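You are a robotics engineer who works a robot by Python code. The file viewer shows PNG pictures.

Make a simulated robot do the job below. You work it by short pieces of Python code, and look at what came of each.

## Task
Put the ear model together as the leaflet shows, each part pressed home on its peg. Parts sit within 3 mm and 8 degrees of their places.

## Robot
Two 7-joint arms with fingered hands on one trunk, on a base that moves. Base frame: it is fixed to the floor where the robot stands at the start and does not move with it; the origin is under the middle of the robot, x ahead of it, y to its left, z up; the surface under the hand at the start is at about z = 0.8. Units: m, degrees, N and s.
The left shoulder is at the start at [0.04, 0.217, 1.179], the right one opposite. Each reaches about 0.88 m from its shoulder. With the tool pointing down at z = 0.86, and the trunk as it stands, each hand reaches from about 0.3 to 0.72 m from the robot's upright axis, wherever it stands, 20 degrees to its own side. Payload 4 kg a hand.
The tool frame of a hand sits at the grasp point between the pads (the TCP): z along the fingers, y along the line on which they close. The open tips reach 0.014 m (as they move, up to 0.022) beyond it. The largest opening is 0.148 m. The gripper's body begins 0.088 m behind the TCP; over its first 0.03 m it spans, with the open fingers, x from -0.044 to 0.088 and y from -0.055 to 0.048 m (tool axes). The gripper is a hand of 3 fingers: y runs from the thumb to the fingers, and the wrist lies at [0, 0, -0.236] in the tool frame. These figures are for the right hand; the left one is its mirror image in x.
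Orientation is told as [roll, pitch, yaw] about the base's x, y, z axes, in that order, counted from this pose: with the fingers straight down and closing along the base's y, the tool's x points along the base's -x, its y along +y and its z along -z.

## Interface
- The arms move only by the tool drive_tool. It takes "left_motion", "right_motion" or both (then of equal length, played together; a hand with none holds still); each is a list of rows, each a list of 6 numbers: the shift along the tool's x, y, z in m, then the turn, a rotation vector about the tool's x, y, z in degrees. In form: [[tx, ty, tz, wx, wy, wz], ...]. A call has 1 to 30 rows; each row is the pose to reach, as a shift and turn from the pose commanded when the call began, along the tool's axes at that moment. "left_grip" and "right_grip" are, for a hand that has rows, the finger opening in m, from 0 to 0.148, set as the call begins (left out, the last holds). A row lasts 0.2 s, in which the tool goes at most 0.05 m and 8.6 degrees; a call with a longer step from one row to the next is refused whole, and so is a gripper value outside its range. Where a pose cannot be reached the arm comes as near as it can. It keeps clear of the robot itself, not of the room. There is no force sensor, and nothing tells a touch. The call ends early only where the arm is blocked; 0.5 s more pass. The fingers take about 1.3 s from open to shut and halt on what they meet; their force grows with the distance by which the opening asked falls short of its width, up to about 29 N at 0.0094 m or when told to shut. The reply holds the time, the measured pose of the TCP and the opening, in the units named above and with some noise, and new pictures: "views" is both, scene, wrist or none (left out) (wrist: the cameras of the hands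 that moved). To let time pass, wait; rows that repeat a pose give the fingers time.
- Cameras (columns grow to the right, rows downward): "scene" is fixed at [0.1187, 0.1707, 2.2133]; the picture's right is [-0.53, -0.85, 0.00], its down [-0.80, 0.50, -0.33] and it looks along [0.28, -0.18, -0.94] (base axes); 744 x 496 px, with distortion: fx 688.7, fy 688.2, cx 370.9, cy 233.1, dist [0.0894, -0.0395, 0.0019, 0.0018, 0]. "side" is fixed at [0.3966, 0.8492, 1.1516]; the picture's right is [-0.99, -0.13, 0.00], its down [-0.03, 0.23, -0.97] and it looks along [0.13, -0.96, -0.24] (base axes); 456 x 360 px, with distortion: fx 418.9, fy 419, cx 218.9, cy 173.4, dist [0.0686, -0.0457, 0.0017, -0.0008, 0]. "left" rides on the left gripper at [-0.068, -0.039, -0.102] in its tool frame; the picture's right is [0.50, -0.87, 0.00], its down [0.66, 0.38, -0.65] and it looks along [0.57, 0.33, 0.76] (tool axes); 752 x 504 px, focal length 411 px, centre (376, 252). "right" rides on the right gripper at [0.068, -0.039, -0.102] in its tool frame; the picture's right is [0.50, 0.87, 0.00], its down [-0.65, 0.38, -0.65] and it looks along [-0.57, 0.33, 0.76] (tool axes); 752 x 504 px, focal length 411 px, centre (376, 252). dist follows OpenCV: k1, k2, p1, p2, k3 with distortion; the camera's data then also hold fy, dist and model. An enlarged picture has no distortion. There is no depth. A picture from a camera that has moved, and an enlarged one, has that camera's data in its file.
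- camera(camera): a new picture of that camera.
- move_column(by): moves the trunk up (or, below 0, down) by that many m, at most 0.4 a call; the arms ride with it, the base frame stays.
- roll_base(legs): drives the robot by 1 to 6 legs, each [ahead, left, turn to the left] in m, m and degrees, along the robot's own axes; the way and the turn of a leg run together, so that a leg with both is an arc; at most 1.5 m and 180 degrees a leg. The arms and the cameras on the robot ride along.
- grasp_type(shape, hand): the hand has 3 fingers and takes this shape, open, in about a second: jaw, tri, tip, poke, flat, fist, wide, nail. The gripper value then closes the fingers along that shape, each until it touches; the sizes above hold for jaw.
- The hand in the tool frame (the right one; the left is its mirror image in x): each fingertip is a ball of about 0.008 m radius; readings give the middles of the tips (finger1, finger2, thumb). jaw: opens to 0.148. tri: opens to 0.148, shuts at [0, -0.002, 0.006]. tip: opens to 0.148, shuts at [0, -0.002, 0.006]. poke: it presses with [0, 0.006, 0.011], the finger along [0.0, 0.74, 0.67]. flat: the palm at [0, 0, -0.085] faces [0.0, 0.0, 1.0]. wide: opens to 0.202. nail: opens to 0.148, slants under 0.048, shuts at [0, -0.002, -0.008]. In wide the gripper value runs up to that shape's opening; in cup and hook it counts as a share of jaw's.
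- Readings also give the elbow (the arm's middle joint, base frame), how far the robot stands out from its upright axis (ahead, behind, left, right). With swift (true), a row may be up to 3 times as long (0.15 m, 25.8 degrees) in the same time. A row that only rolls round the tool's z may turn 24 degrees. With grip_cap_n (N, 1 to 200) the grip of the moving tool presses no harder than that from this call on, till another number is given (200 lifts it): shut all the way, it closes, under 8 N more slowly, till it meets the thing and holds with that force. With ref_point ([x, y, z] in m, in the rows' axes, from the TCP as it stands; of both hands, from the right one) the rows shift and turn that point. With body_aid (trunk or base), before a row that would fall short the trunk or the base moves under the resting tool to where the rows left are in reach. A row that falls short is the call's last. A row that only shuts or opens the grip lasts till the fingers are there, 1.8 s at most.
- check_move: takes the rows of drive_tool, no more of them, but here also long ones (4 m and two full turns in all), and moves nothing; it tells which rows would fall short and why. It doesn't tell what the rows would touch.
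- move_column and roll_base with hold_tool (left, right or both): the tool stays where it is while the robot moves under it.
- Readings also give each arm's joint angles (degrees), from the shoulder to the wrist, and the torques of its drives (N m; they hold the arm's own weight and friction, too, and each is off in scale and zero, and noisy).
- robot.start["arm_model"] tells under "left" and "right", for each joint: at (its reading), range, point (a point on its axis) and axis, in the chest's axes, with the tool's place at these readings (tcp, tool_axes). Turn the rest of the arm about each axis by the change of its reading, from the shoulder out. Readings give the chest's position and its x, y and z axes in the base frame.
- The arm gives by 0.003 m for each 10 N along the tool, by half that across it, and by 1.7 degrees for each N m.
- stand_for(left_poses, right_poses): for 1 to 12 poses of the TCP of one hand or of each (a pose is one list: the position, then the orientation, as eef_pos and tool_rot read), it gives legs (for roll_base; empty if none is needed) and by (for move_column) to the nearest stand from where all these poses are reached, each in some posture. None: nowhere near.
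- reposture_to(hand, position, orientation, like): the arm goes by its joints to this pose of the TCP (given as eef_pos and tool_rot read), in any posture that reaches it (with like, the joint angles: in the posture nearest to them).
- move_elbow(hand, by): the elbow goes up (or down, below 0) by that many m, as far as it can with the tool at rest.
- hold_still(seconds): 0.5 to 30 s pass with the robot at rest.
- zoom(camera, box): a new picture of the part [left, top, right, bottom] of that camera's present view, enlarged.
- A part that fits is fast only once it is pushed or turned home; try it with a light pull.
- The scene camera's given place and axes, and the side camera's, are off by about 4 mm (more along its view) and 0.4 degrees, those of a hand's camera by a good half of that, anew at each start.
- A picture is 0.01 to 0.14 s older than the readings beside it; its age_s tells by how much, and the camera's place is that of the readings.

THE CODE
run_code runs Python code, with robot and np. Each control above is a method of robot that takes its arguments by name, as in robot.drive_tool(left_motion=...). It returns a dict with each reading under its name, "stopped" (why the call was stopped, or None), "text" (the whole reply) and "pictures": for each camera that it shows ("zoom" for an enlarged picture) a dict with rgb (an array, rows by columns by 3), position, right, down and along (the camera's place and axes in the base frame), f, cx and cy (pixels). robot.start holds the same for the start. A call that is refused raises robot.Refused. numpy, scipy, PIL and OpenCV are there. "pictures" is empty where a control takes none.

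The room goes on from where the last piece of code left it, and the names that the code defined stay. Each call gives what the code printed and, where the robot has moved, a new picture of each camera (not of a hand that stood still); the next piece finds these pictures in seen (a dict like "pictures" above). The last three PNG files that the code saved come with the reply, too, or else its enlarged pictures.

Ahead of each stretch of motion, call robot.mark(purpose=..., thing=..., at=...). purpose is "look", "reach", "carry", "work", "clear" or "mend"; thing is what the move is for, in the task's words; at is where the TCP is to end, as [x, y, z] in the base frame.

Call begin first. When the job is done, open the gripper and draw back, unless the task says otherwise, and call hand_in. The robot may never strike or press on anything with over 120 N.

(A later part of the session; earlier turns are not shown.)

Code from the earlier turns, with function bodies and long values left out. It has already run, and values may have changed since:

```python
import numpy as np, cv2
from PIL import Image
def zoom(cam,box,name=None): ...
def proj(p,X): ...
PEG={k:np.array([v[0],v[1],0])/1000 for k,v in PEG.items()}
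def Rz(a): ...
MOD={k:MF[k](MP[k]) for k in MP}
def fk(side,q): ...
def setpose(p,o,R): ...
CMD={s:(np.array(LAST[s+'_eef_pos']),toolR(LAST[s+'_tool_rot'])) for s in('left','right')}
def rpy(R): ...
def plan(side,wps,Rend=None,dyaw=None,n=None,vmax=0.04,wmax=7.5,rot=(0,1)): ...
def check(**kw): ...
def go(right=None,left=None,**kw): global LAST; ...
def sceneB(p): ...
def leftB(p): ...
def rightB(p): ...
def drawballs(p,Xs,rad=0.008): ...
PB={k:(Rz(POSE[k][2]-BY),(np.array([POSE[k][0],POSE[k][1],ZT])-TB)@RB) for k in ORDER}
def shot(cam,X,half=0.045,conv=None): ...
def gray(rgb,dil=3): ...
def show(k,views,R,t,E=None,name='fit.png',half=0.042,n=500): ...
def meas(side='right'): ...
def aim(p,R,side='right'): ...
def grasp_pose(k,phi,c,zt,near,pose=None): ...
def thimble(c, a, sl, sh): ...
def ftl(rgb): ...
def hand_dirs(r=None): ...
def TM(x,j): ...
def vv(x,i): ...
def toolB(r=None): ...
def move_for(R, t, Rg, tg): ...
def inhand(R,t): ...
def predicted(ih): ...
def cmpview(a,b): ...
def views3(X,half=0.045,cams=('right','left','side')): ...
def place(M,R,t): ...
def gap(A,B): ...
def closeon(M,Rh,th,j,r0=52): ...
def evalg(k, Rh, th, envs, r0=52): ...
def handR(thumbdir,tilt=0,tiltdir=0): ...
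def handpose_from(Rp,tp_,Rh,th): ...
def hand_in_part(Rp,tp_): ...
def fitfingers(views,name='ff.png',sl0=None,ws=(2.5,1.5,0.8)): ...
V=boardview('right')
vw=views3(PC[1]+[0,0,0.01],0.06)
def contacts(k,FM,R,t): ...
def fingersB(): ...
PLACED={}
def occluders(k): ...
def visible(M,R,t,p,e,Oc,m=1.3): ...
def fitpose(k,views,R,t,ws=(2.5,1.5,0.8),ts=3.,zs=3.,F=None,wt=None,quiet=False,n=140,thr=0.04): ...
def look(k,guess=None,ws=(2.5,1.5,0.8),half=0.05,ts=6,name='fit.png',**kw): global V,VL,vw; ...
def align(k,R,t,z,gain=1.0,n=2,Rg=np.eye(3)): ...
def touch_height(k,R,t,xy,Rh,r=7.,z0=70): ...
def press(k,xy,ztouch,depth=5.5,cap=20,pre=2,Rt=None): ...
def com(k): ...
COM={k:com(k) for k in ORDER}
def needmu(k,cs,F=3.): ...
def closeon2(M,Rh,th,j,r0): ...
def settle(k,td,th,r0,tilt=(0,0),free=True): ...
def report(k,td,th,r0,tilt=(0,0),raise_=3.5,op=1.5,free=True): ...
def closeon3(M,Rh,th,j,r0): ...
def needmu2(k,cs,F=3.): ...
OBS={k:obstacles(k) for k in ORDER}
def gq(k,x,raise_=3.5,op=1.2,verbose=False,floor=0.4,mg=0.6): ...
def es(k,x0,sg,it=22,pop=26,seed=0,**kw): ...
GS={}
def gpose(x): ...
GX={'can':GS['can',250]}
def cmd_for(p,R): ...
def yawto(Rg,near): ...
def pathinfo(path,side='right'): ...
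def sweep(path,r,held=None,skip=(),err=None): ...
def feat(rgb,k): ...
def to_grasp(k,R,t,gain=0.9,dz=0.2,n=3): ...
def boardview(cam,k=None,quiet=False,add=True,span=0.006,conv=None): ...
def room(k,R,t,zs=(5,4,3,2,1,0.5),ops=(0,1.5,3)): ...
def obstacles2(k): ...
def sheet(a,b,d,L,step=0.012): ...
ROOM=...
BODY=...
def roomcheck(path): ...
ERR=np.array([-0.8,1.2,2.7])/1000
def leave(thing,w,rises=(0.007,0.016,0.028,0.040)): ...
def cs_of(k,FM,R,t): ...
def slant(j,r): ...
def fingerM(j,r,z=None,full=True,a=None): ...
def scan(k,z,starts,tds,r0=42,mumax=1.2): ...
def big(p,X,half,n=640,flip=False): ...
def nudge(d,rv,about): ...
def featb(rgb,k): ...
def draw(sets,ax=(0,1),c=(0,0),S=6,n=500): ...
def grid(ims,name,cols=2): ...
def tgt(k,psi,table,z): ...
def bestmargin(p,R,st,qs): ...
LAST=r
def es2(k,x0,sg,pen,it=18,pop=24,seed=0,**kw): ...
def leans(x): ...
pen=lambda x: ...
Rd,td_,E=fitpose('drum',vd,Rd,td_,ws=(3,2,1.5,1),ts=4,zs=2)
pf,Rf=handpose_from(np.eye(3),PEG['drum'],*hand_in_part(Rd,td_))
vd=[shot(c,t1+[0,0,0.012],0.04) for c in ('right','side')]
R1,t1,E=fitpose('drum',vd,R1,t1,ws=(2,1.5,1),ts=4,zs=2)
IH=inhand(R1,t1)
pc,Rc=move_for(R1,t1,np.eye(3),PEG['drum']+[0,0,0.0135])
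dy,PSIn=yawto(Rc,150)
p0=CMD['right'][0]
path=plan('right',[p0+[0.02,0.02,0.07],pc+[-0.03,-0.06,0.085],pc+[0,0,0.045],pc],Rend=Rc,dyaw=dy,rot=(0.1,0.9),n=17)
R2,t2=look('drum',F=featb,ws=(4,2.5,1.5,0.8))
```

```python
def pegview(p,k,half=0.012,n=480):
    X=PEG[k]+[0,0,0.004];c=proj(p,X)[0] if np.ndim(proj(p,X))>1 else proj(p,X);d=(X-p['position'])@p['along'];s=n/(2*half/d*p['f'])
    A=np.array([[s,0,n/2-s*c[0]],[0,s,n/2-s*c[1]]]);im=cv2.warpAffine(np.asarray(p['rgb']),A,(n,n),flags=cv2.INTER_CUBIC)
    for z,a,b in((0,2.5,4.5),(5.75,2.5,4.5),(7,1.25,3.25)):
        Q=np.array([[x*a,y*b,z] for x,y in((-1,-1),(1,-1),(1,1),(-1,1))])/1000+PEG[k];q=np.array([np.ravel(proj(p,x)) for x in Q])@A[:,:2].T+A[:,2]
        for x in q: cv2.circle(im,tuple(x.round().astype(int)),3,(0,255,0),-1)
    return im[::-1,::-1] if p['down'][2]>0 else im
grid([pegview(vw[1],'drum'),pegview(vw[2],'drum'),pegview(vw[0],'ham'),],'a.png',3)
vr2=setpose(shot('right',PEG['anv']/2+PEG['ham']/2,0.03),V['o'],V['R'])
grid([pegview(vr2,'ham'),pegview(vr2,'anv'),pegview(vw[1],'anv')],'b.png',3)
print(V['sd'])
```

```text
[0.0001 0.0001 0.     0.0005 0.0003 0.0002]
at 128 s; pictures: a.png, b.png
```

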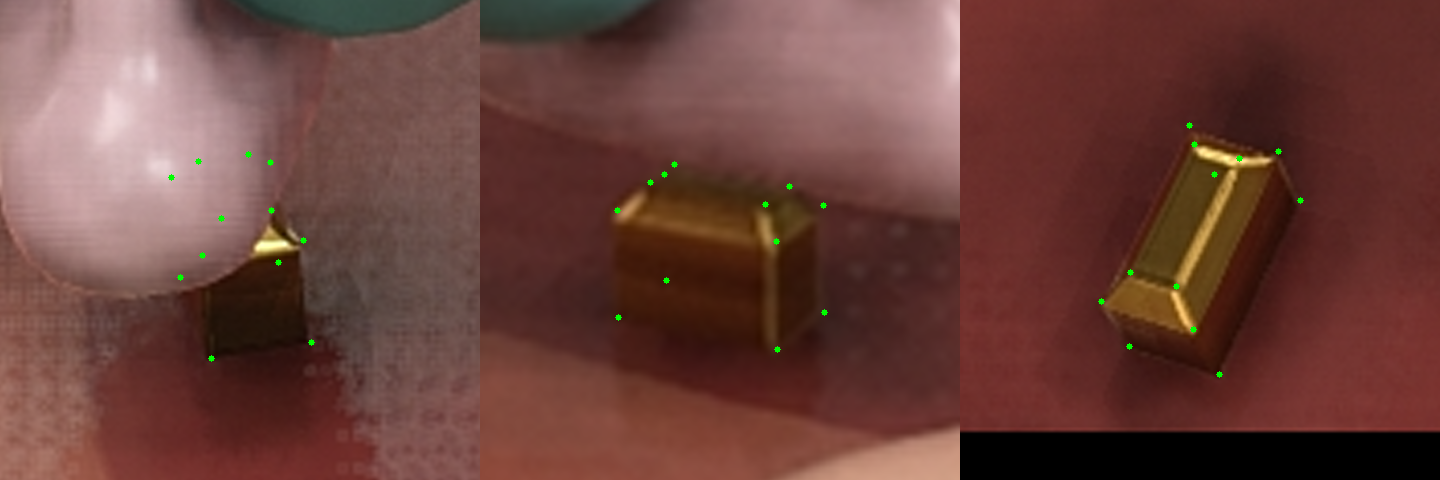

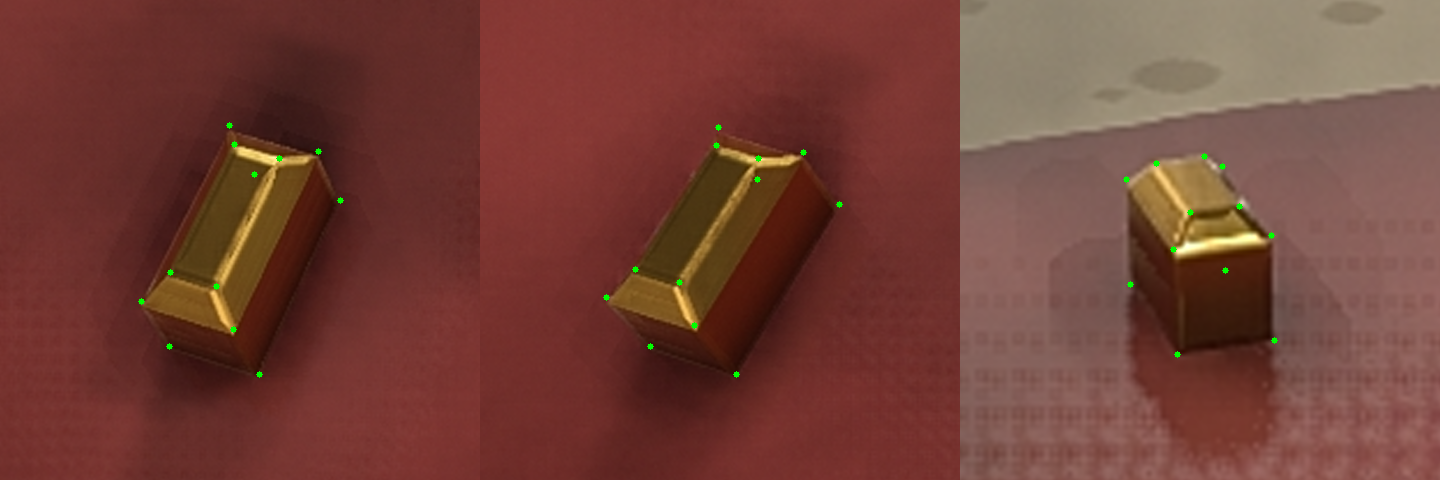

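```python
PEG['drum']=np.array([-0.02635,0.00015,0.])
IH=inhand(R2,t2)
r=align('drum',R2,t2,0.0092,gain=0.92,n=2)
R3,t3=look('drum',F=featb)
```

```text
step mm [-2.44 -1.   -4.07]
t 130.1 stopped None chest z 1.2928
right pos [0.5269 0.0932 0.8526] rot [5.0, -3.9, 147.4] -cmd mm [-0.7  5.   2.8] w 0.0088 q [73.0, -4.8, -100.5, 38.7, -115.5, 89.5, -15.5] tau [22.65, -0.85, 4.19, 0.37, -0.14, -0.11, 0.09] elbow [0.4298, -0.1399, 1.184]
   tips r [10.6 10.4 12.7] z [5.4 5.  6.5] dir [ 35. 152. -90.]
drum pos mm [-25.85  -0.02   9.64] rpy [ 0.35 -0.2  -0.24] change [ 2.42  0.42  0.47  0.24 -0.26  0.1 ] sd [0.09 0.15 0.11 0.46 0.37 0.3 ] n/med [(100, 0.1), (69, 0.17), (84, 0.12)]
off peg mm [ 0.5  -0.17  9.64] in hand [ 3.87 -3.8  20.61] turn in hand [-0.2  0.3 -0.1] dots 17
at 130 s; pictures: scene, right, side, fit.png
```

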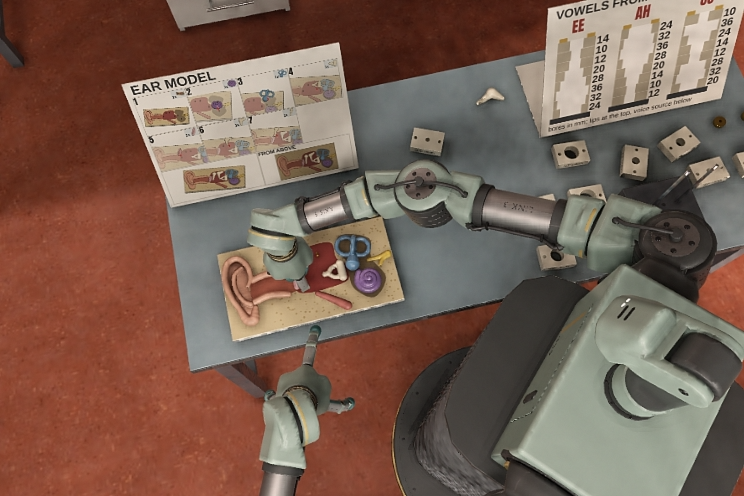

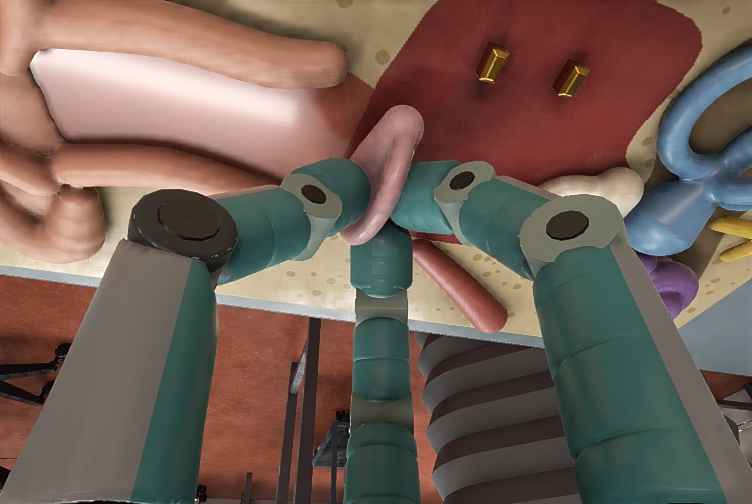

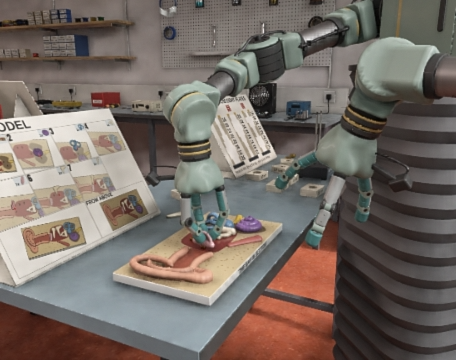

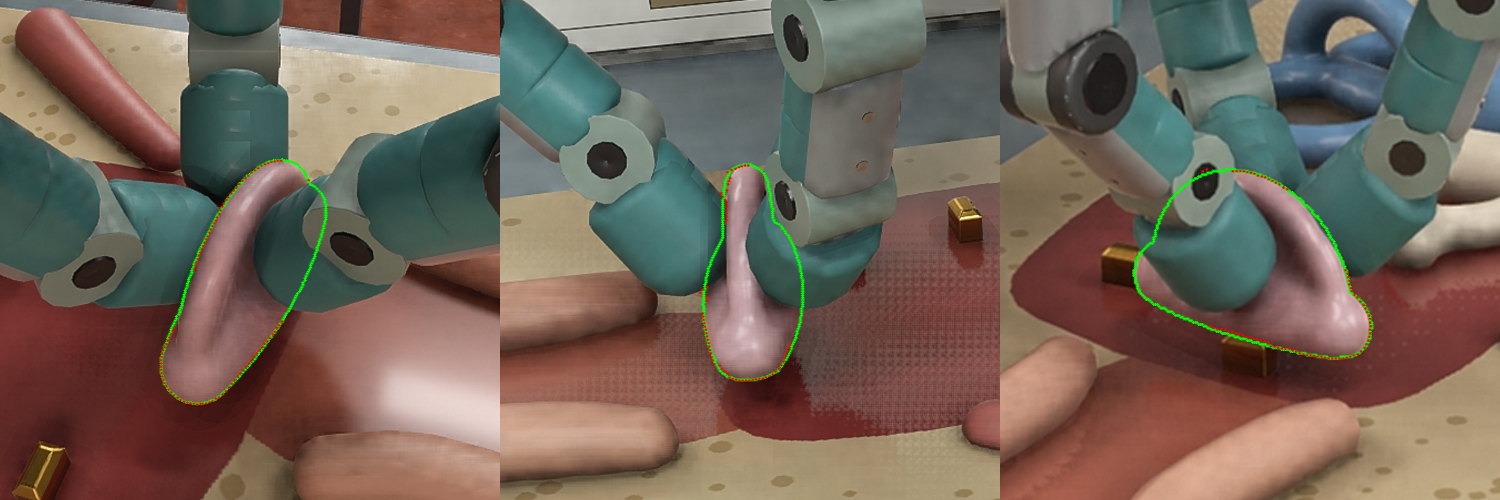

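```python
IH=inhand(R3,t3)
pc,Rc=move_for(R3,t3,R3,PEG['drum']+[0.0001,0,0.0025]);p0=CMD['right'][0]
r=go([(np.r_[pc[:2],p0[2]-0.0015],Rc),(np.r_[pc[:2],p0[2]-0.0045],Rc),(pc,Rc)])
R4,t4=look('drum',F=featb)
```

```text
t 131.3 stopped None chest z 1.2928
right pos [0.5278 0.0917 0.8457] rot [5.1, -3.9, 147.3] -cmd mm [-0.   3.2  3. ] w 0.0089 q [72.1, -5.7, -100.5, 36.4, -115.3, 88.9, -16.5] tau [22.13, -2.15, 4.13, 0.12, -0.09, -0.14, 0.07] elbow [0.4254, -0.134, 1.1777]
   tips r [10.6 10.4 12.7] z [5.4 5.  6.5] dir [ 35. 152. -90.]
drum pos mm [-26.31   0.07   2.33] rpy [-0.26  0.09 -0.31] change [-1.65 -1.22 -0.41 -0.59  0.39  0.02] sd [0.08 0.14 0.1  0.46 0.35 0.27] n/med [(105, 0.1), (89, 0.16), (84, 0.11)]
off peg mm [ 0.04 -0.08  2.33] in hand [ 2.31 -5.14 21.01] turn in hand [ 0.2 -0.7 -0.1] dots 17
at 131 s; pictures: scene, right, side, fit.png
```

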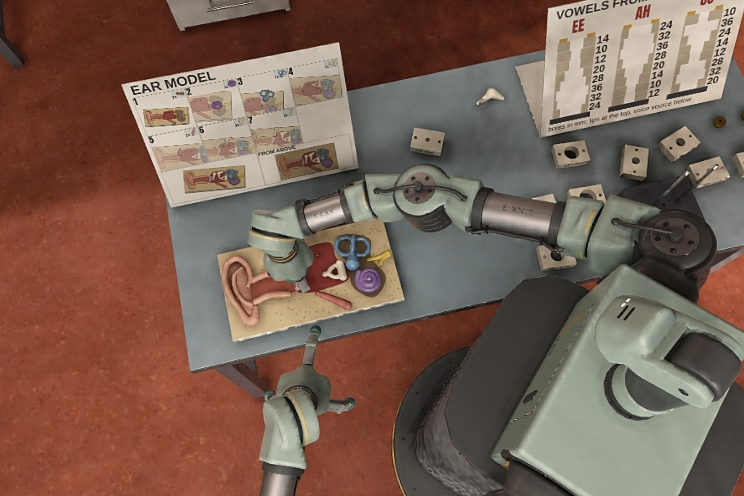

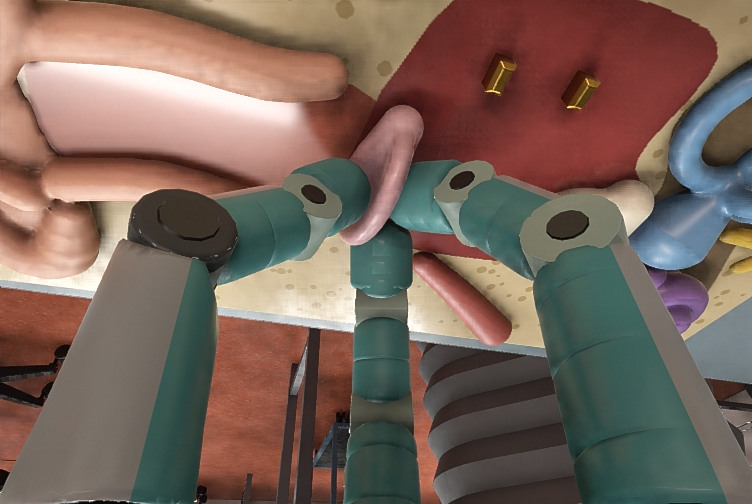

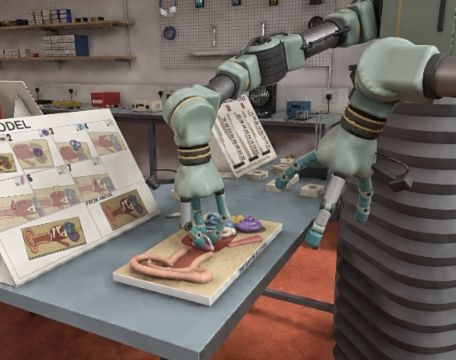

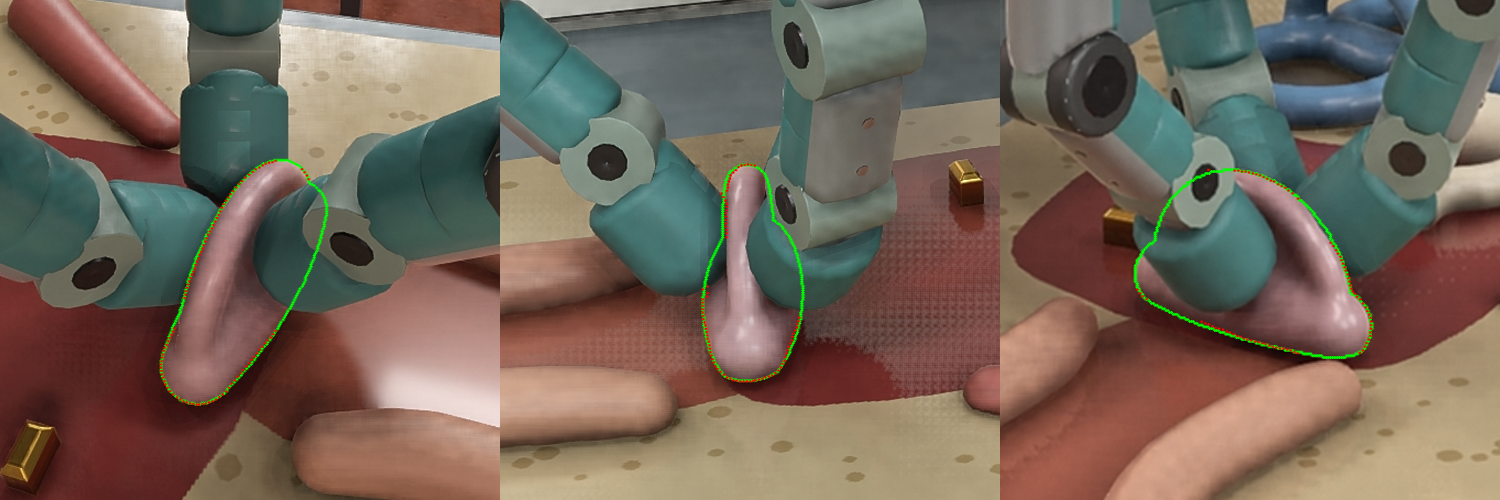

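```python
IH=inhand(R4,t4)
pc,Rc=CMD['right']
robot.mark(purpose='work',thing='eardrum',at=(meas()[0]-[0,0,0.002]).tolist())
r=go([(pc-[0,0,d/1000],Rc) for d in (1.5,3.5,6,8.5)],right_grip=0.0,grip_cap_n=12)
R5,t5=look('drum',guess=(np.eye(3),PEG['drum']+[0,0,0.0006]),F=featb)
```

```text
t 132.5 stopped None chest z 1.2938
right pos [0.5275 0.0909 0.8442] rot [4.8, -3.6, 147.4] -cmd mm [-0.3  2.4 10. ] w 0.0093 q [71.8, -6.2, -100.6, 35.3, -115.4, 88.5, -16.9] tau [14.1, -3.12, 1.95, 0.56, 0.15, -0.22, 0.0] elbow [0.4232, -0.1312, 1.1749]
   tips r [ 8.8  8.5 11.5] z [3.9 4.1 6.3] dir [ 31.5 155.6 -92.5]
drum pos mm [-26.21   0.23   1.14] rpy [ 0.16 -1.25 -0.59] change [ 0.14  0.08  0.54  0.16 -1.25 -0.58] sd [0.08 0.14 0.11 0.45 0.38 0.29] n/med [(95, 0.12), (70, 0.14), (96, 0.23)]
off peg mm [0.14 0.08 1.14] in hand [ 2.18 -5.77 20.67] turn in hand [-1.5  0.4  0.5] dots 15
at 133 s; pictures: scene, side, fit.png
```

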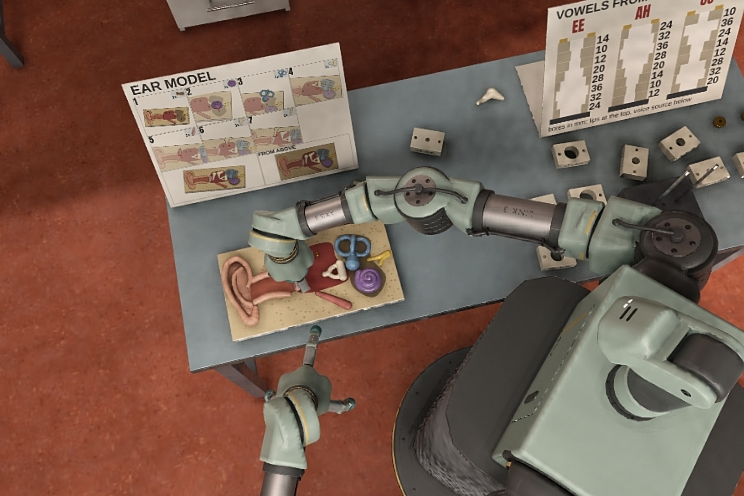

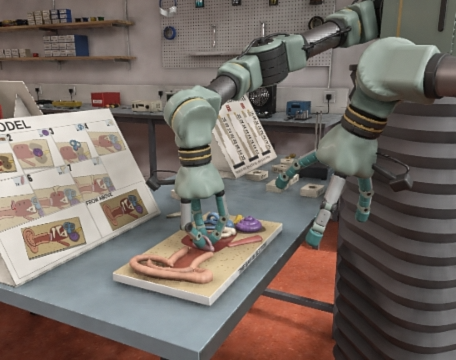

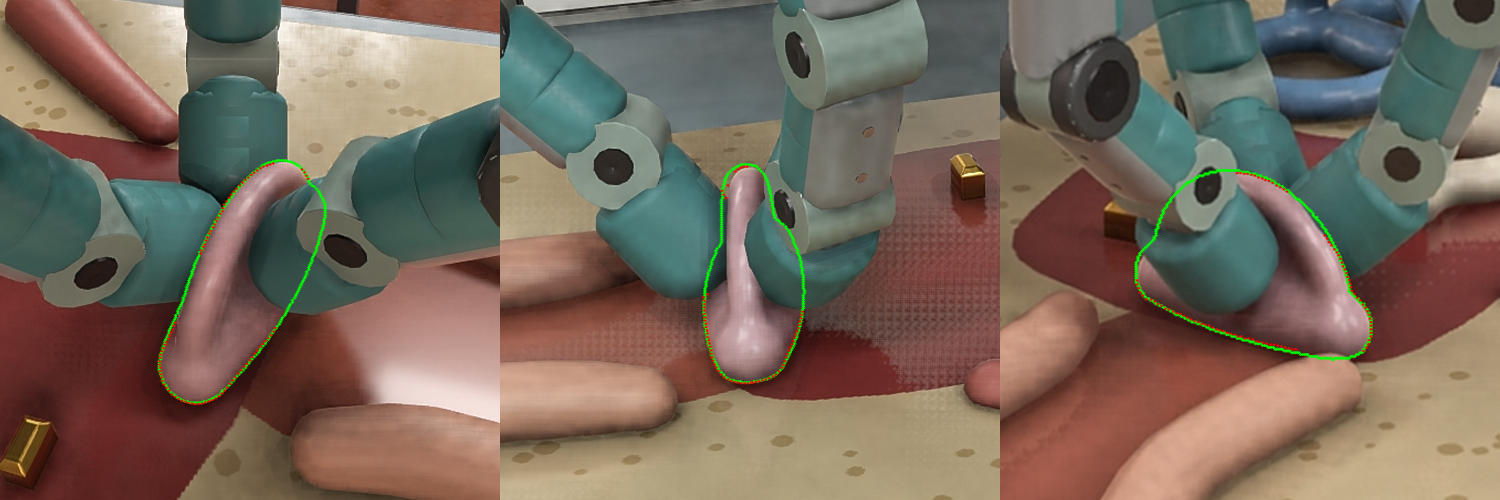

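```python
pc,Rc=CMD['right']
r=go([(pc+[0,0,d/1000],Rc) for d in (5,8.4)],right_grip=0.0,grip_cap_n=4)
R6,t6=look('drum',guess=(np.eye(3),PEG['drum']+[0,0,0.0006]),F=featb)
```

```text
t 133.6 stopped None chest z 1.2924
right pos [0.5272 0.0921 0.8445] rot [5.1, -4.0, 147.3] -cmd mm [-0.6  3.6  1.9] w 0.0087 q [72.0, -5.7, -100.5, 36.4, -115.2, 88.8, -16.5] tau [22.11, -2.28, 4.48, 0.9, 0.18, 0.23, -0.01] elbow [0.4242, -0.1311, 1.1756]
   tips r [10.5 11.  12.6] z [5.4 5.2 6.2] dir [ 29.  148.8 -90. ]
drum pos mm [-26.21  -0.02   0.71] rpy [-0.45 -0.84 -1.07] change [ 0.14 -0.17  0.11 -0.45 -0.84 -1.08] sd [0.08 0.14 0.11 0.49 0.37 0.28] n/med [(96, 0.11), (92, 0.19), (98, 0.25)]
off peg mm [ 0.14 -0.17  0.71] in hand [ 3.03 -5.03 21.38] turn in hand [-0.9  0.1  0.8] dots 16
at 134 s; pictures: scene, side, fit.png
```

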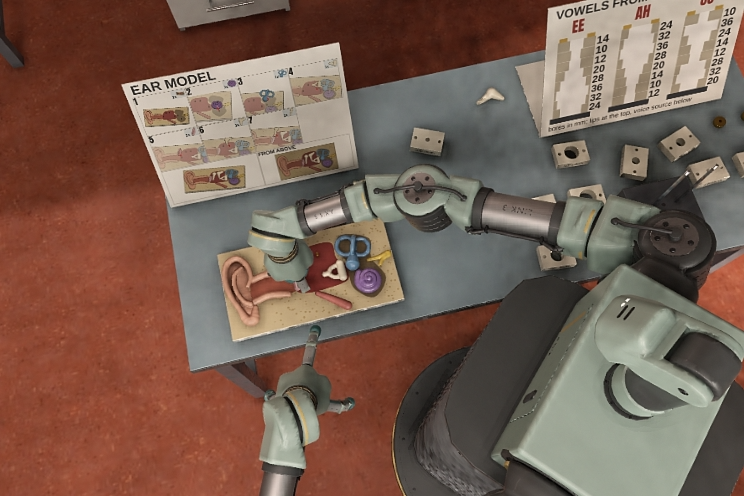

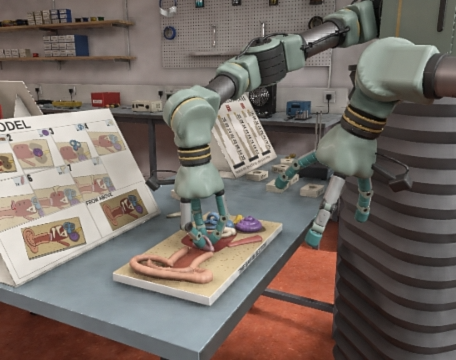

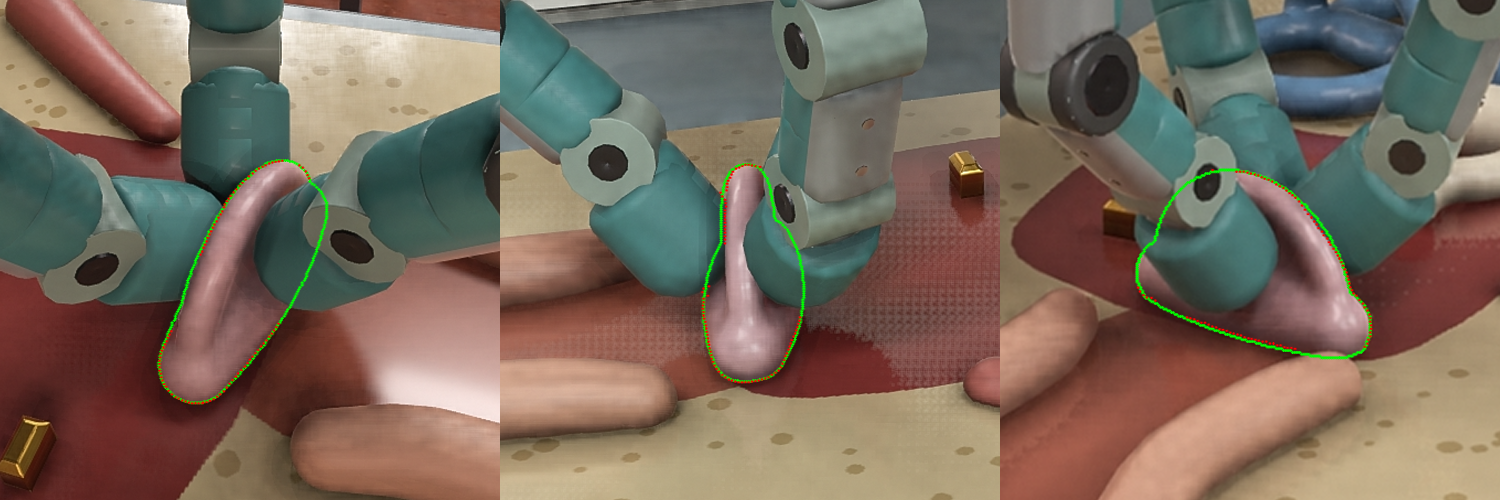

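```python
PLACED['drum']=(R6,t6)
print(ROOM.shape,BODY.round(3))
q=np.array(LAST['right_joint angles']);C0=np.array(LAST['chest position']);CA=np.array(LAST['chest axes']).T
P=fk('right',q)[2]@CA.T+C0;print(P.round(3),fk('right',q)[0]@CA.T+C0,meas()[0])
zs=zoom('scene',[225,130,465,290]);zd=zoom('side',[140,10,368,190])
ims=[]
for p in (zs,zd):
    im=np.asarray(p['rgb']).copy()
    for X in P[3:]:
        u=np.ravel(proj(p,X));cv2.circle(im,tuple(u.astype(int)),3,(255,0,0),-1)
    u=np.ravel(proj(p,P[5]));d=(P[5]-p['position'])@p['along']
    for rr in (0.04,0.06,0.08): cv2.circle(im,tuple(u.astype(int)),int(rr/d*p['f']),(255,255,0),1)
    ims.append(cv2.resize(im,None,fx=600/im.shape[0],fy=600/im.shape[0]))
Image.fromarray(np.hstack(ims)).save('a.png')
zs2=zoom('scene',[460,0,700,160]);zd2=zoom('side',[150,80,300,200])
ims=[]
for p in (zs2,zd2):
    im=np.asarray(p['rgb']).copy()
    for X in ([0.528,-0.540,0.81],[0.671,-0.591,1.066],[0.708,-0.60,0.803]):
        u=np.ravel(proj(p,np.array(X)));cv2.circle(im,tuple(u.astype(int)),3,(255,0,0),-1)
    ims.append(cv2.resize(im,None,fx=600/im.shape[0],fy=600/im.shape[0]))
Image.fromarray(np.hstack(ims)).save('b.png')
```

```text
(2357, 3) [[ 0.     0.    -0.115  0.058]
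 [ 0.     0.    -0.14   0.052]
 [ 0.     0.    -0.18   0.042]
 [ 0.     0.    -0.21   0.055]
 [ 0.     0.    -0.245  0.068]
 [ 0.075 -0.043 -0.115  0.024]
 [ 0.055 -0.032 -0.14   0.018]
 [ 0.045  0.026 -0.042  0.016]
 [-0.045  0.026 -0.042  0.016]
 [ 0.    -0.052 -0.042  0.016]]
[[ 0.111 -0.268  1.294]
 [ 0.14  -0.332  1.294]
 [ 0.23  -0.279  1.26 ]
 [ 0.424 -0.132  1.177]
 [ 0.482 -0.066  1.145]
 [ 0.547  0.1    1.082]
 [ 0.541  0.098  1.027]] [0.5226 0.0919 0.8476] [0.5272 0.0921 0.8445]
at 134 s; pictures: a.png, b.png
```

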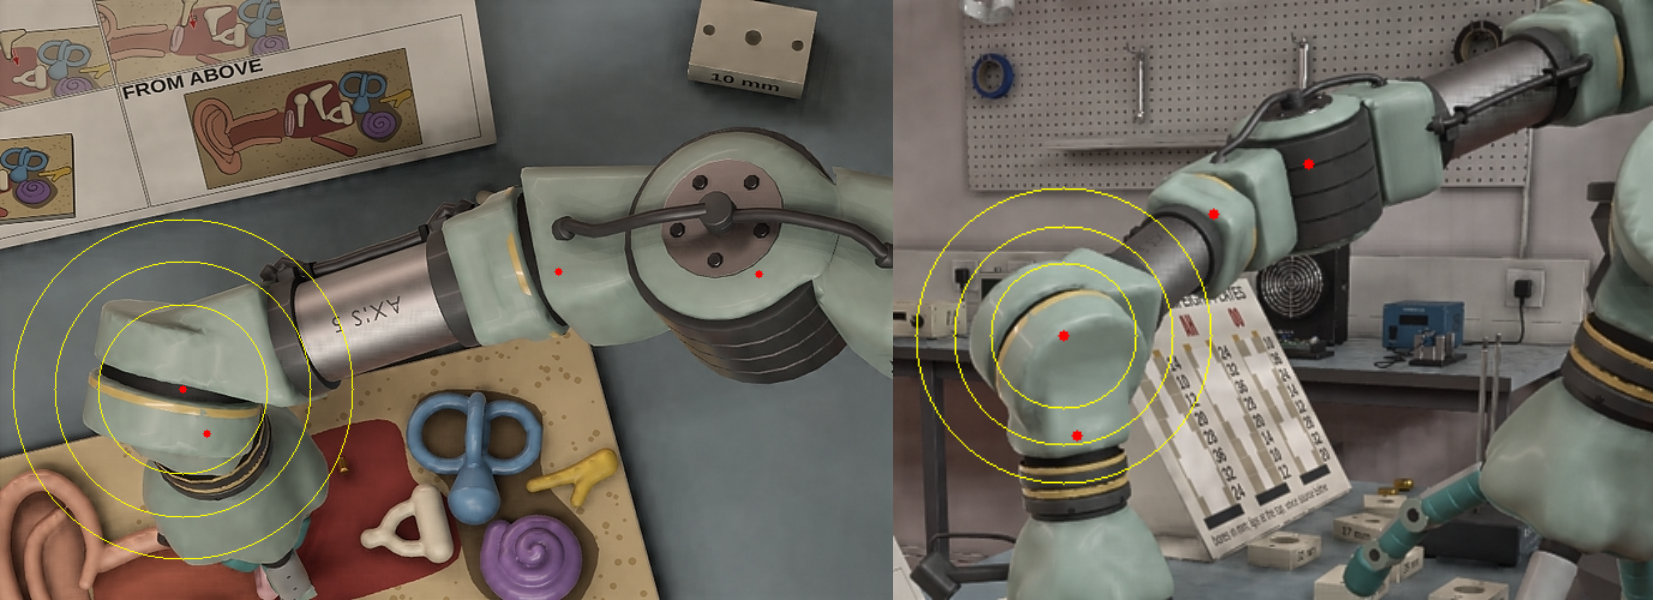

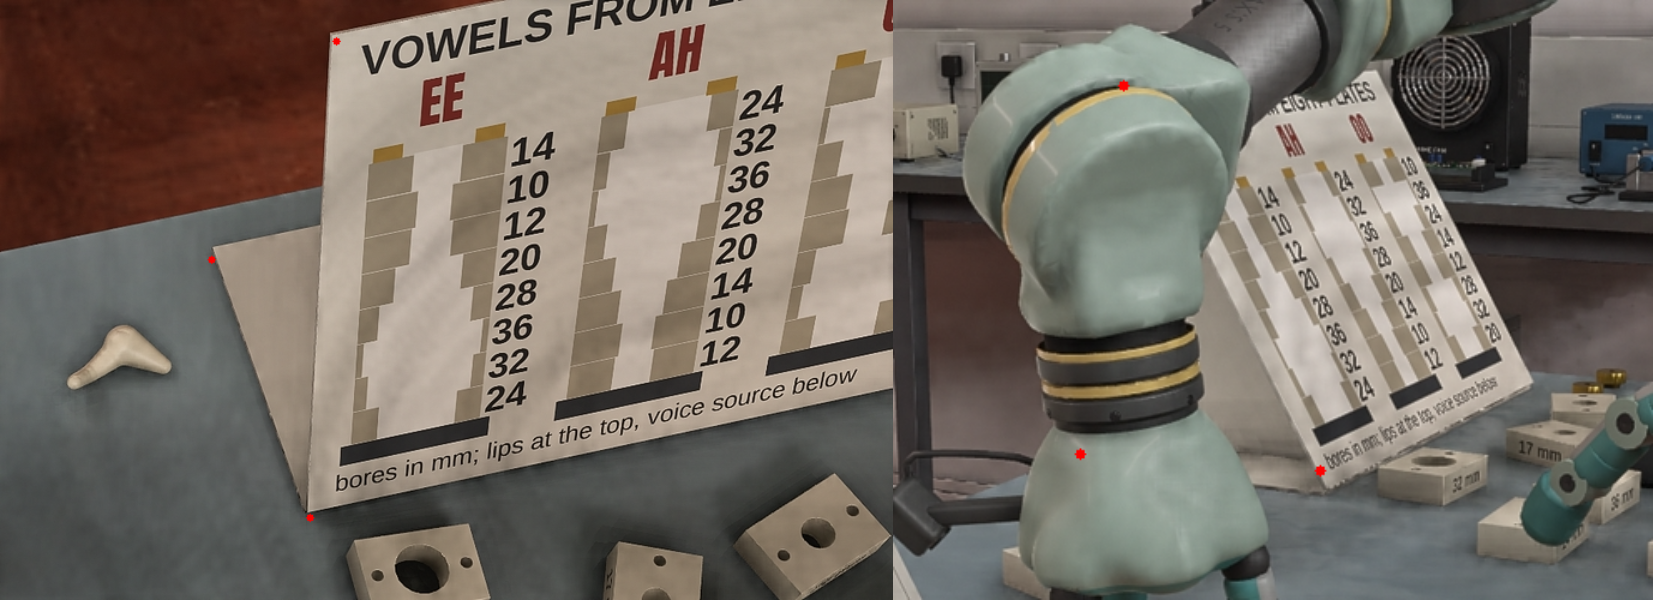

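```python
OBS['anv']=obstacles2('anv')
for key in (('anv',95),('anv',215),('anv',335)): gq('anv',GS[key],verbose=True)
Xa=PB['anv'][1]+PB['anv'][0]@MOD['anv'][:,:3].mean(0)/1000
va=[shot(c,Xa,0.045) for c in ('scene','side','right')]
Ra,ta,E=fitpose('anv',va[:1],*PB['anv'],ws=(3,2,1.2),ts=0.1,zs=0.1)
show('anv',va,Ra,ta,E+[np.zeros((0,2))]*2,half=0.045,name='a.png')
def drawgrasp(k,x,name):
    Rh,th=gpose(x);o=[closeon3(MOD[k],Rh,th,j,x[6]+4) for j in range(3)]
    F=np.vstack([place(fingerM(j,o[j][0])[:80],Rh,th) for j in range(3)]);Ob=OBS[k];Ob=Ob[np.linalg.norm(Ob[:,:2],axis=1)<75]
    return draw([(MOD[k],(235,225,190)),(F,(60,150,150)),(Ob,(200,120,120))],(0,1),(0,-8),S=4.5)
Image.fromarray(np.hstack([drawgrasp('anv',GS['anv',a],'') for a in (95,215,335)])).save('b.png')
print(COM['anv'])
```

```text
anv [82.3  0.1  0.5 15.3 -5.2  2.3 17.1] cost 0.43 mu 0.42 r  17.0  16.8  17.5 | up  17.6  18.8  25.1 | floor   0.5   2.5   0.4 | own   3.8   3.8   3.5 | seat   6.5  -1.5  25.9 | raised   9.1   1.5  26.7
anv [203.8   1.2  -0.   15.6   1.8   0.8  16.6] cost 0.43 mu 0.43 r  16.6  16.6  16.7 | up  20.3  21.9  22.4 | floor   1.0   0.7   3.0 | own   3.7   3.7   3.7 | seat  23.5   6.9  -1.4 | raised  24.4   9.5   1.7
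anv [326.6   0.5   0.9  15.3   0.5   5.2  16.9] cost 0.41 mu 0.40 r  16.6  16.7  16.9 | up  16.2  19.8  22.5 | floor   1.6   1.0   0.8 | own   3.9   3.7   3.6 | seat  -0.6  23.2   9.1 | raised   2.0  24.1  10.8
anv pos mm [502.57 334.86 -19.25] rpy [ -0.     0.   -66.54] change [0.06 0.07 0.   0.   0.   0.05] sd [0.1  0.08 0.1  0.1  0.1  0.16] n/med [(191, 0.07)]
(array([ 4.1563, -6.0466,  6.6716]), np.float64(12.235093))
at 134 s; pictures: a.png, b.png
```

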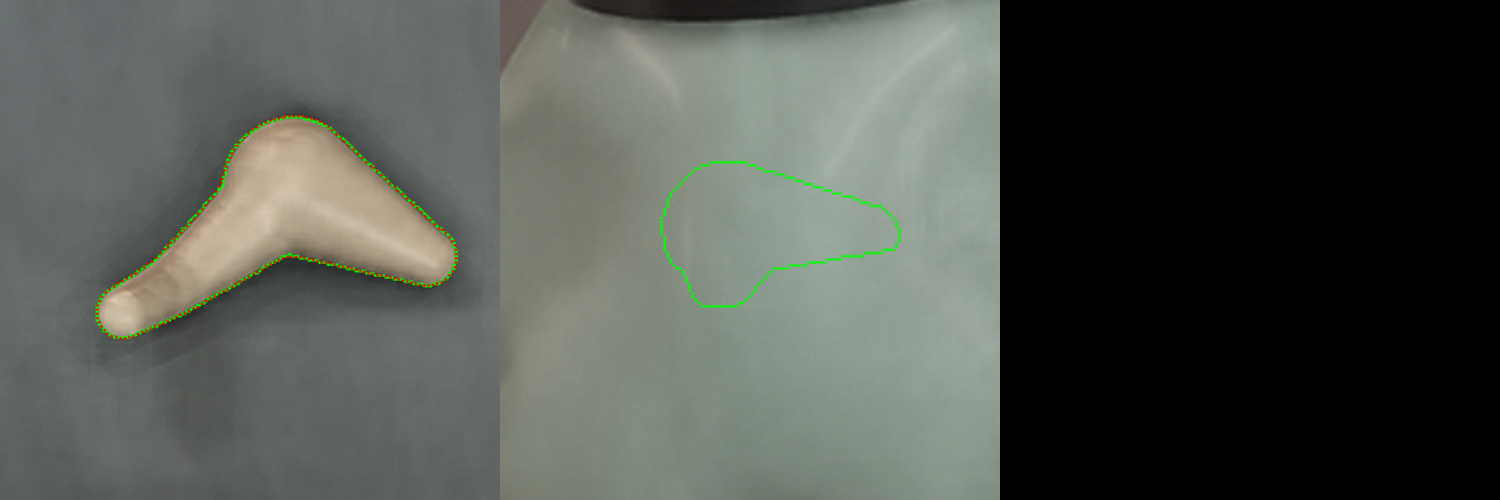

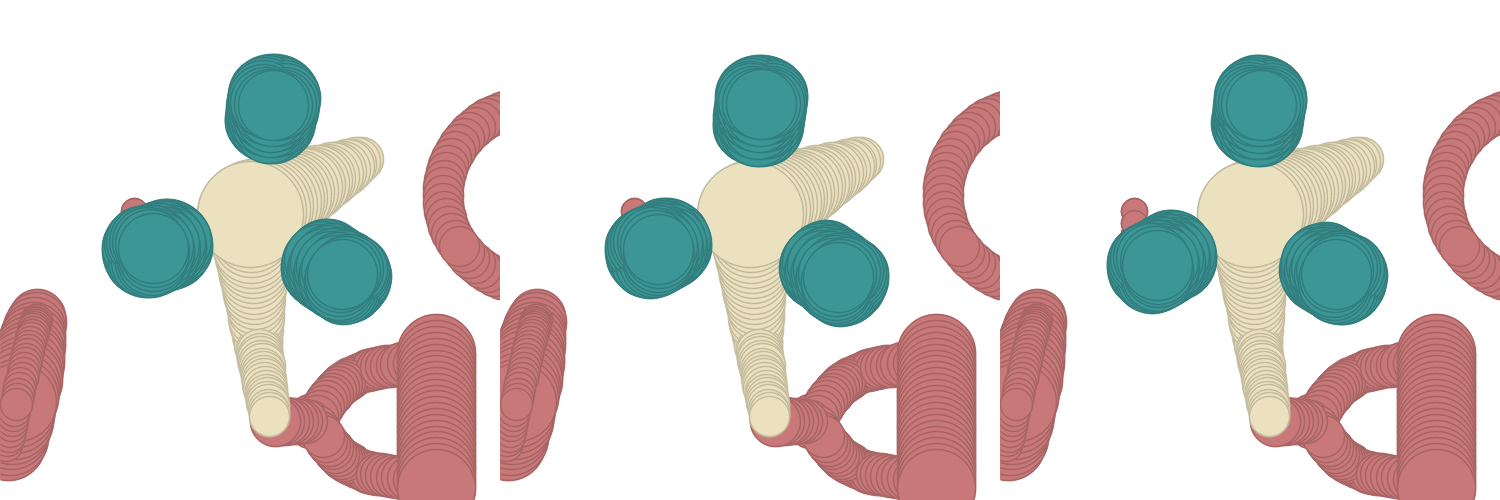

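```python
GX['anv']=GS['anv',215].copy();PB['anv']=(Rz(-66.54),np.array([0.50257,0.33486,-0.01925]))
Rh,th=gpose(GX['anv']);pg,Rg_=handpose_from(*PB['anv'],Rh,th+[0,0,24])
pc,Rc=cmd_for(pg,Rg_);dy,PSIn=yawto(Rc,119);print(dy,PSIn,pg)
p0=CMD['right'][0]
path=plan('right',[p0+[0.004,0.002,0.075],p0+[0,-0.03,0.09],pc+[-0.06,0.12,0.065],pc+[0,0,0.035],pc],Rend=Rc,dyaw=dy,rot=(0.15,0.85),n=21)
print(len(path));pathinfo(path);sweep([CMD['right']]+path,22);roomcheck(path);check(right=path)
print(np.round([p for p,_ in path],3))
```

```text
-28.3877130045404 119.15665393076351 [ 0.6798 -0.5136  0.8422]
21
max step mm 41.099999999999994 deg 2.6
clearance [5.0, 6.0, 9.9, 21.8, 38.9, 56.2, 52.5, 52.7, 70.3, 81.8, 76.0, 85.3, 71.2, 62.0, 59.0, 56.9, 54.5, 42.1, 31.8, 25.0, 20.8, 17.8]
room mm [165, 171, 177, 173, 160, 144, 127, 109, 91, 85, 92, 97, 116, 143, 121, 89, 65, 42, 29, 18, 16]
every row is in reach
right fingertips at the last pose, as now bent (base frame): [[0.68, -0.523, 0.839], [0.671, -0.507, 0.839], [0.691, -0.506, 0.838]]
[[ 0.528  0.089  0.847]
 [ 0.529  0.088  0.86 ]
 [ 0.531  0.079  0.88 ]
 [ 0.536  0.052  0.896]
 [ 0.543  0.015  0.904]
 [ 0.551 -0.025  0.908]
 [ 0.559 -0.065  0.91 ]
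 [ 0.568 -0.106  0.91 ]
 [ 0.577 -0.146  0.909]
 [ 0.586 -0.185  0.907]
 [ 0.596 -0.225  0.904]
 [ 0.606 -0.265  0.901]
 [ 0.616 -0.305  0.897]
 [ 0.626 -0.344  0.892]
 [ 0.637 -0.383  0.887]
 [ 0.649 -0.422  0.88 ]
 [ 0.66  -0.459  0.872]
 [ 0.67  -0.487  0.863]
 [ 0.677 -0.506  0.854]
 [ 0.68  -0.514  0.844]
 [ 0.681 -0.515  0.84 ]]
at 134 s; pictures: scene, side
```

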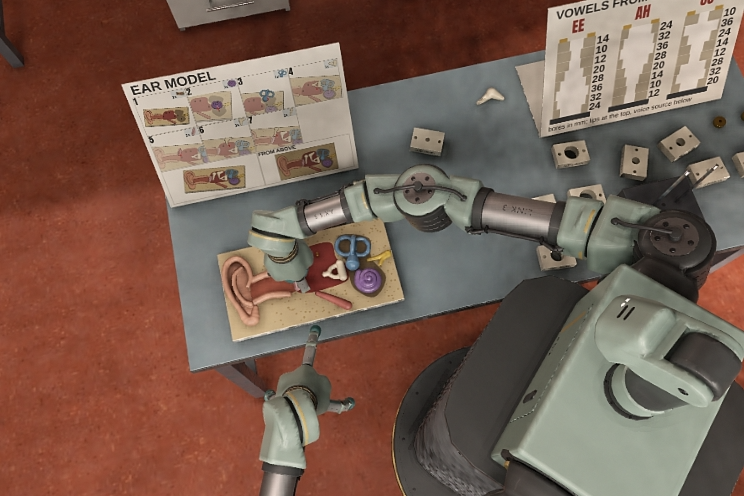

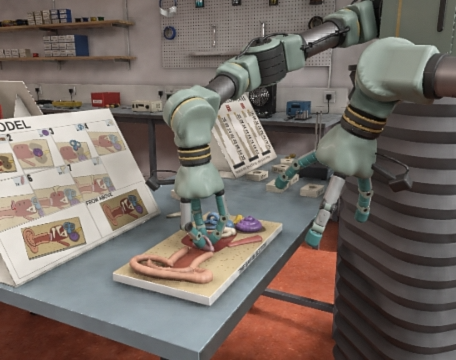

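```python
robot.mark(purpose='clear',thing='eardrum',at=(path[2][0]+ERR).tolist())
r=go([CMD['right']],right_grip=0.028,grip_cap_n=20)
robot.mark(purpose='reach',thing='anvil',at=handpose_from(*PB['anv'],Rh,th)[0].tolist())
r=go(path);PSI=PSIn
va=[shot(c,Xa,0.045) for c in ('right','side','scene')];VA1=va
Ra,ta,E=fitpose('anv',va[:2],*PB['anv'],ws=(4,2.5,1.5),ts=0.3,zs=1)
show('anv',va,Ra,ta,E+[np.zeros((0,2))],half=0.045,name='a.png')
```

```text
t 134.7 stopped None chest z 1.2925
right pos [0.527  0.0917 0.8463] rot [5.1, -4.1, 147.3] -cmd mm [-0.8  3.2  3.7] w 0.0277 q [72.1, -5.5, -100.5, 36.6, -115.1, 88.9, -16.6] tau [21.9, -2.23, 4.15, 0.18, -0.1, -0.01, 0.03] elbow [0.4251, -0.1371, 1.179]
   tips r [20.  20.9 22.7] z [5.3 5.6 5.2] dir [ 26.7 151.1 -89. ]
t 140.3 stopped None chest z 1.2888
right pos [ 0.679  -0.5127  0.8439] rot [0.1, 1.8, 119.3] -cmd mm [-1.6  2.1  4.4] w 0.028 q [66.9, 63.3, -96.7, 57.0, -105.5, 71.8, -31.4] tau [14.63, 7.82, 4.85, -1.17, -0.22, -0.1, -0.04] elbow [0.4264, -0.5501, 1.2117]
   tips r [22.1 21.4 22.7] z [6.  5.8 5.2] dir [ 30.4 150.3 -89. ]
anv pos mm [500.26 333.6  -19.09] rpy [ -0.16   0.14 -66.02] change [-2.31 -1.26  0.16  0.06  0.21  0.52] sd [0.11 0.07 0.06 0.25 0.19 0.21] n/med [(90, 0.16), (172, 0.1)]
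at 140 s; pictures: scene, right, side, a.png
```

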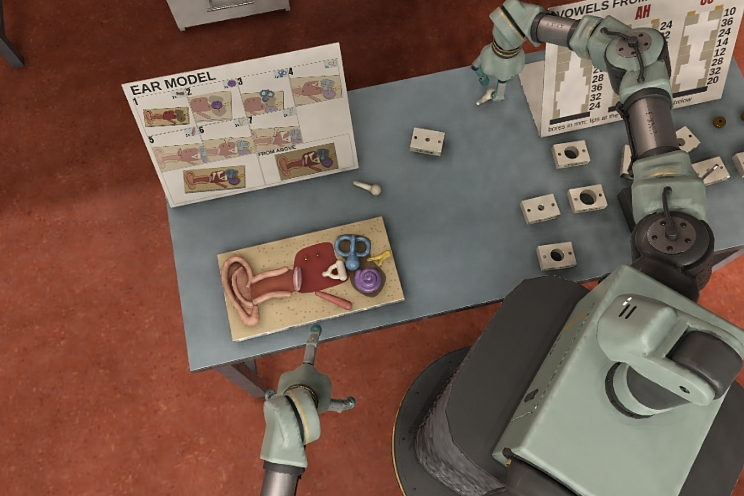

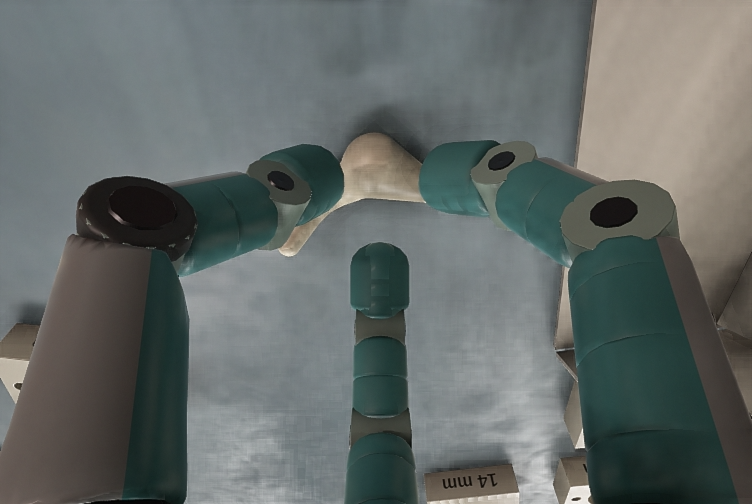

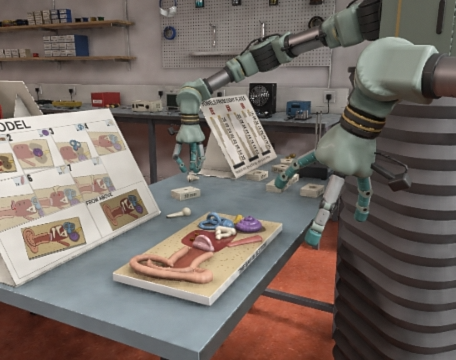

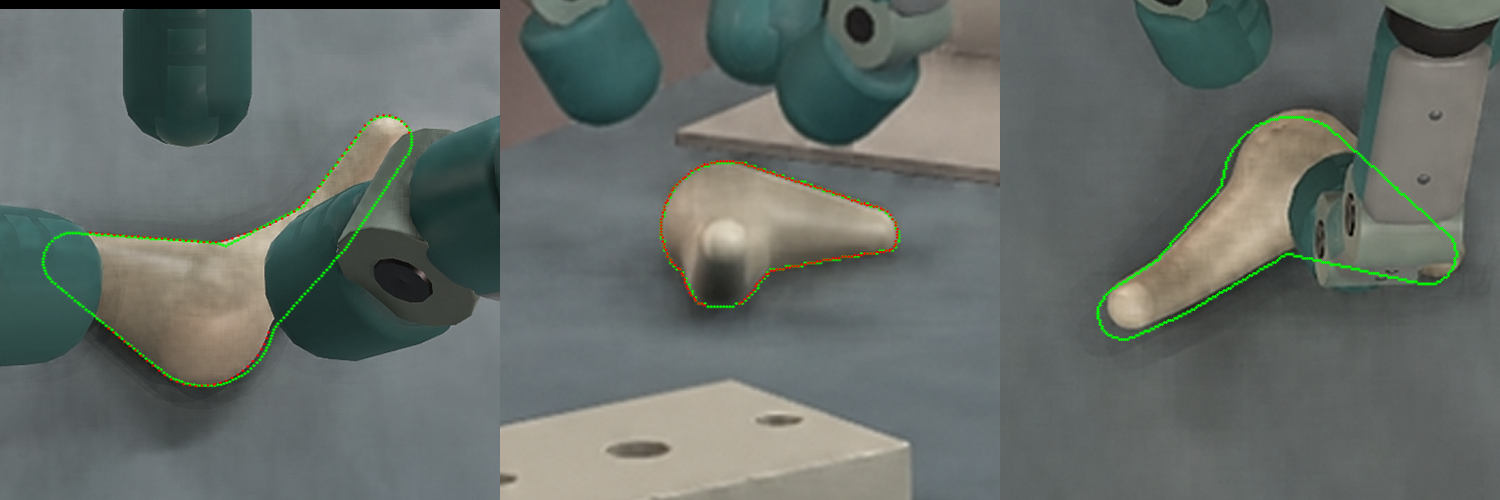

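```python
def check_part(k,cams=('left','side','scene'),name='b.png',guess=None):
    R,t=guess or PLACED[k];X=t+R@MOD[k][:,:3].mean(0)/1000
    vs=[shot(c,X,0.045) for c in cams];R,t,E=fitpose(k,vs,R,t,ts=6,F=featb if k not in('coch','can') else None);show(k,vs,R,t,E,half=0.045,name=name);print('off peg',((t-PEG[k])*1000).round(2));return R,t
PLACED['drum']=check_part('drum')
FM=fitfingers(va[:2]);print(hand_in_part(Ra,ta)[1].round(2),GX['anv'][1:4])
```

```text
drum pos mm [-26.48  -0.3    1.25] rpy [ 0.53 -1.36 -1.78] change [-0.28 -0.27  0.54  0.96 -0.54 -0.69] sd [0.07 0.08 0.07 0.34 0.32 0.2 ] n/med [(113, 0.43), (147, 0.12), (162, 0.17)]
off peg [-0.13 -0.45  1.25]
finger 0 r 22.1 offset out,tan,up [-1.42 -0.23  0.21] slant 47.6 model 48.7 lowest z 7.85 [47, 49]
finger 1 r 21.4 offset out,tan,up [-0.82  0.16  0.09] slant 44.3 model 45.2 lowest z 6.83 [64, 44]
finger 2 r 22.7 offset out,tan,up [-1.72  0.59 -0.26] slant 30.4 model 30.6 lowest z 8.88 [43, 67]
[ 1.63  1.48 41.13] [ 1.2466 -0.0352 15.6264]
at 140 s; pictures: b.png, ff.png
```

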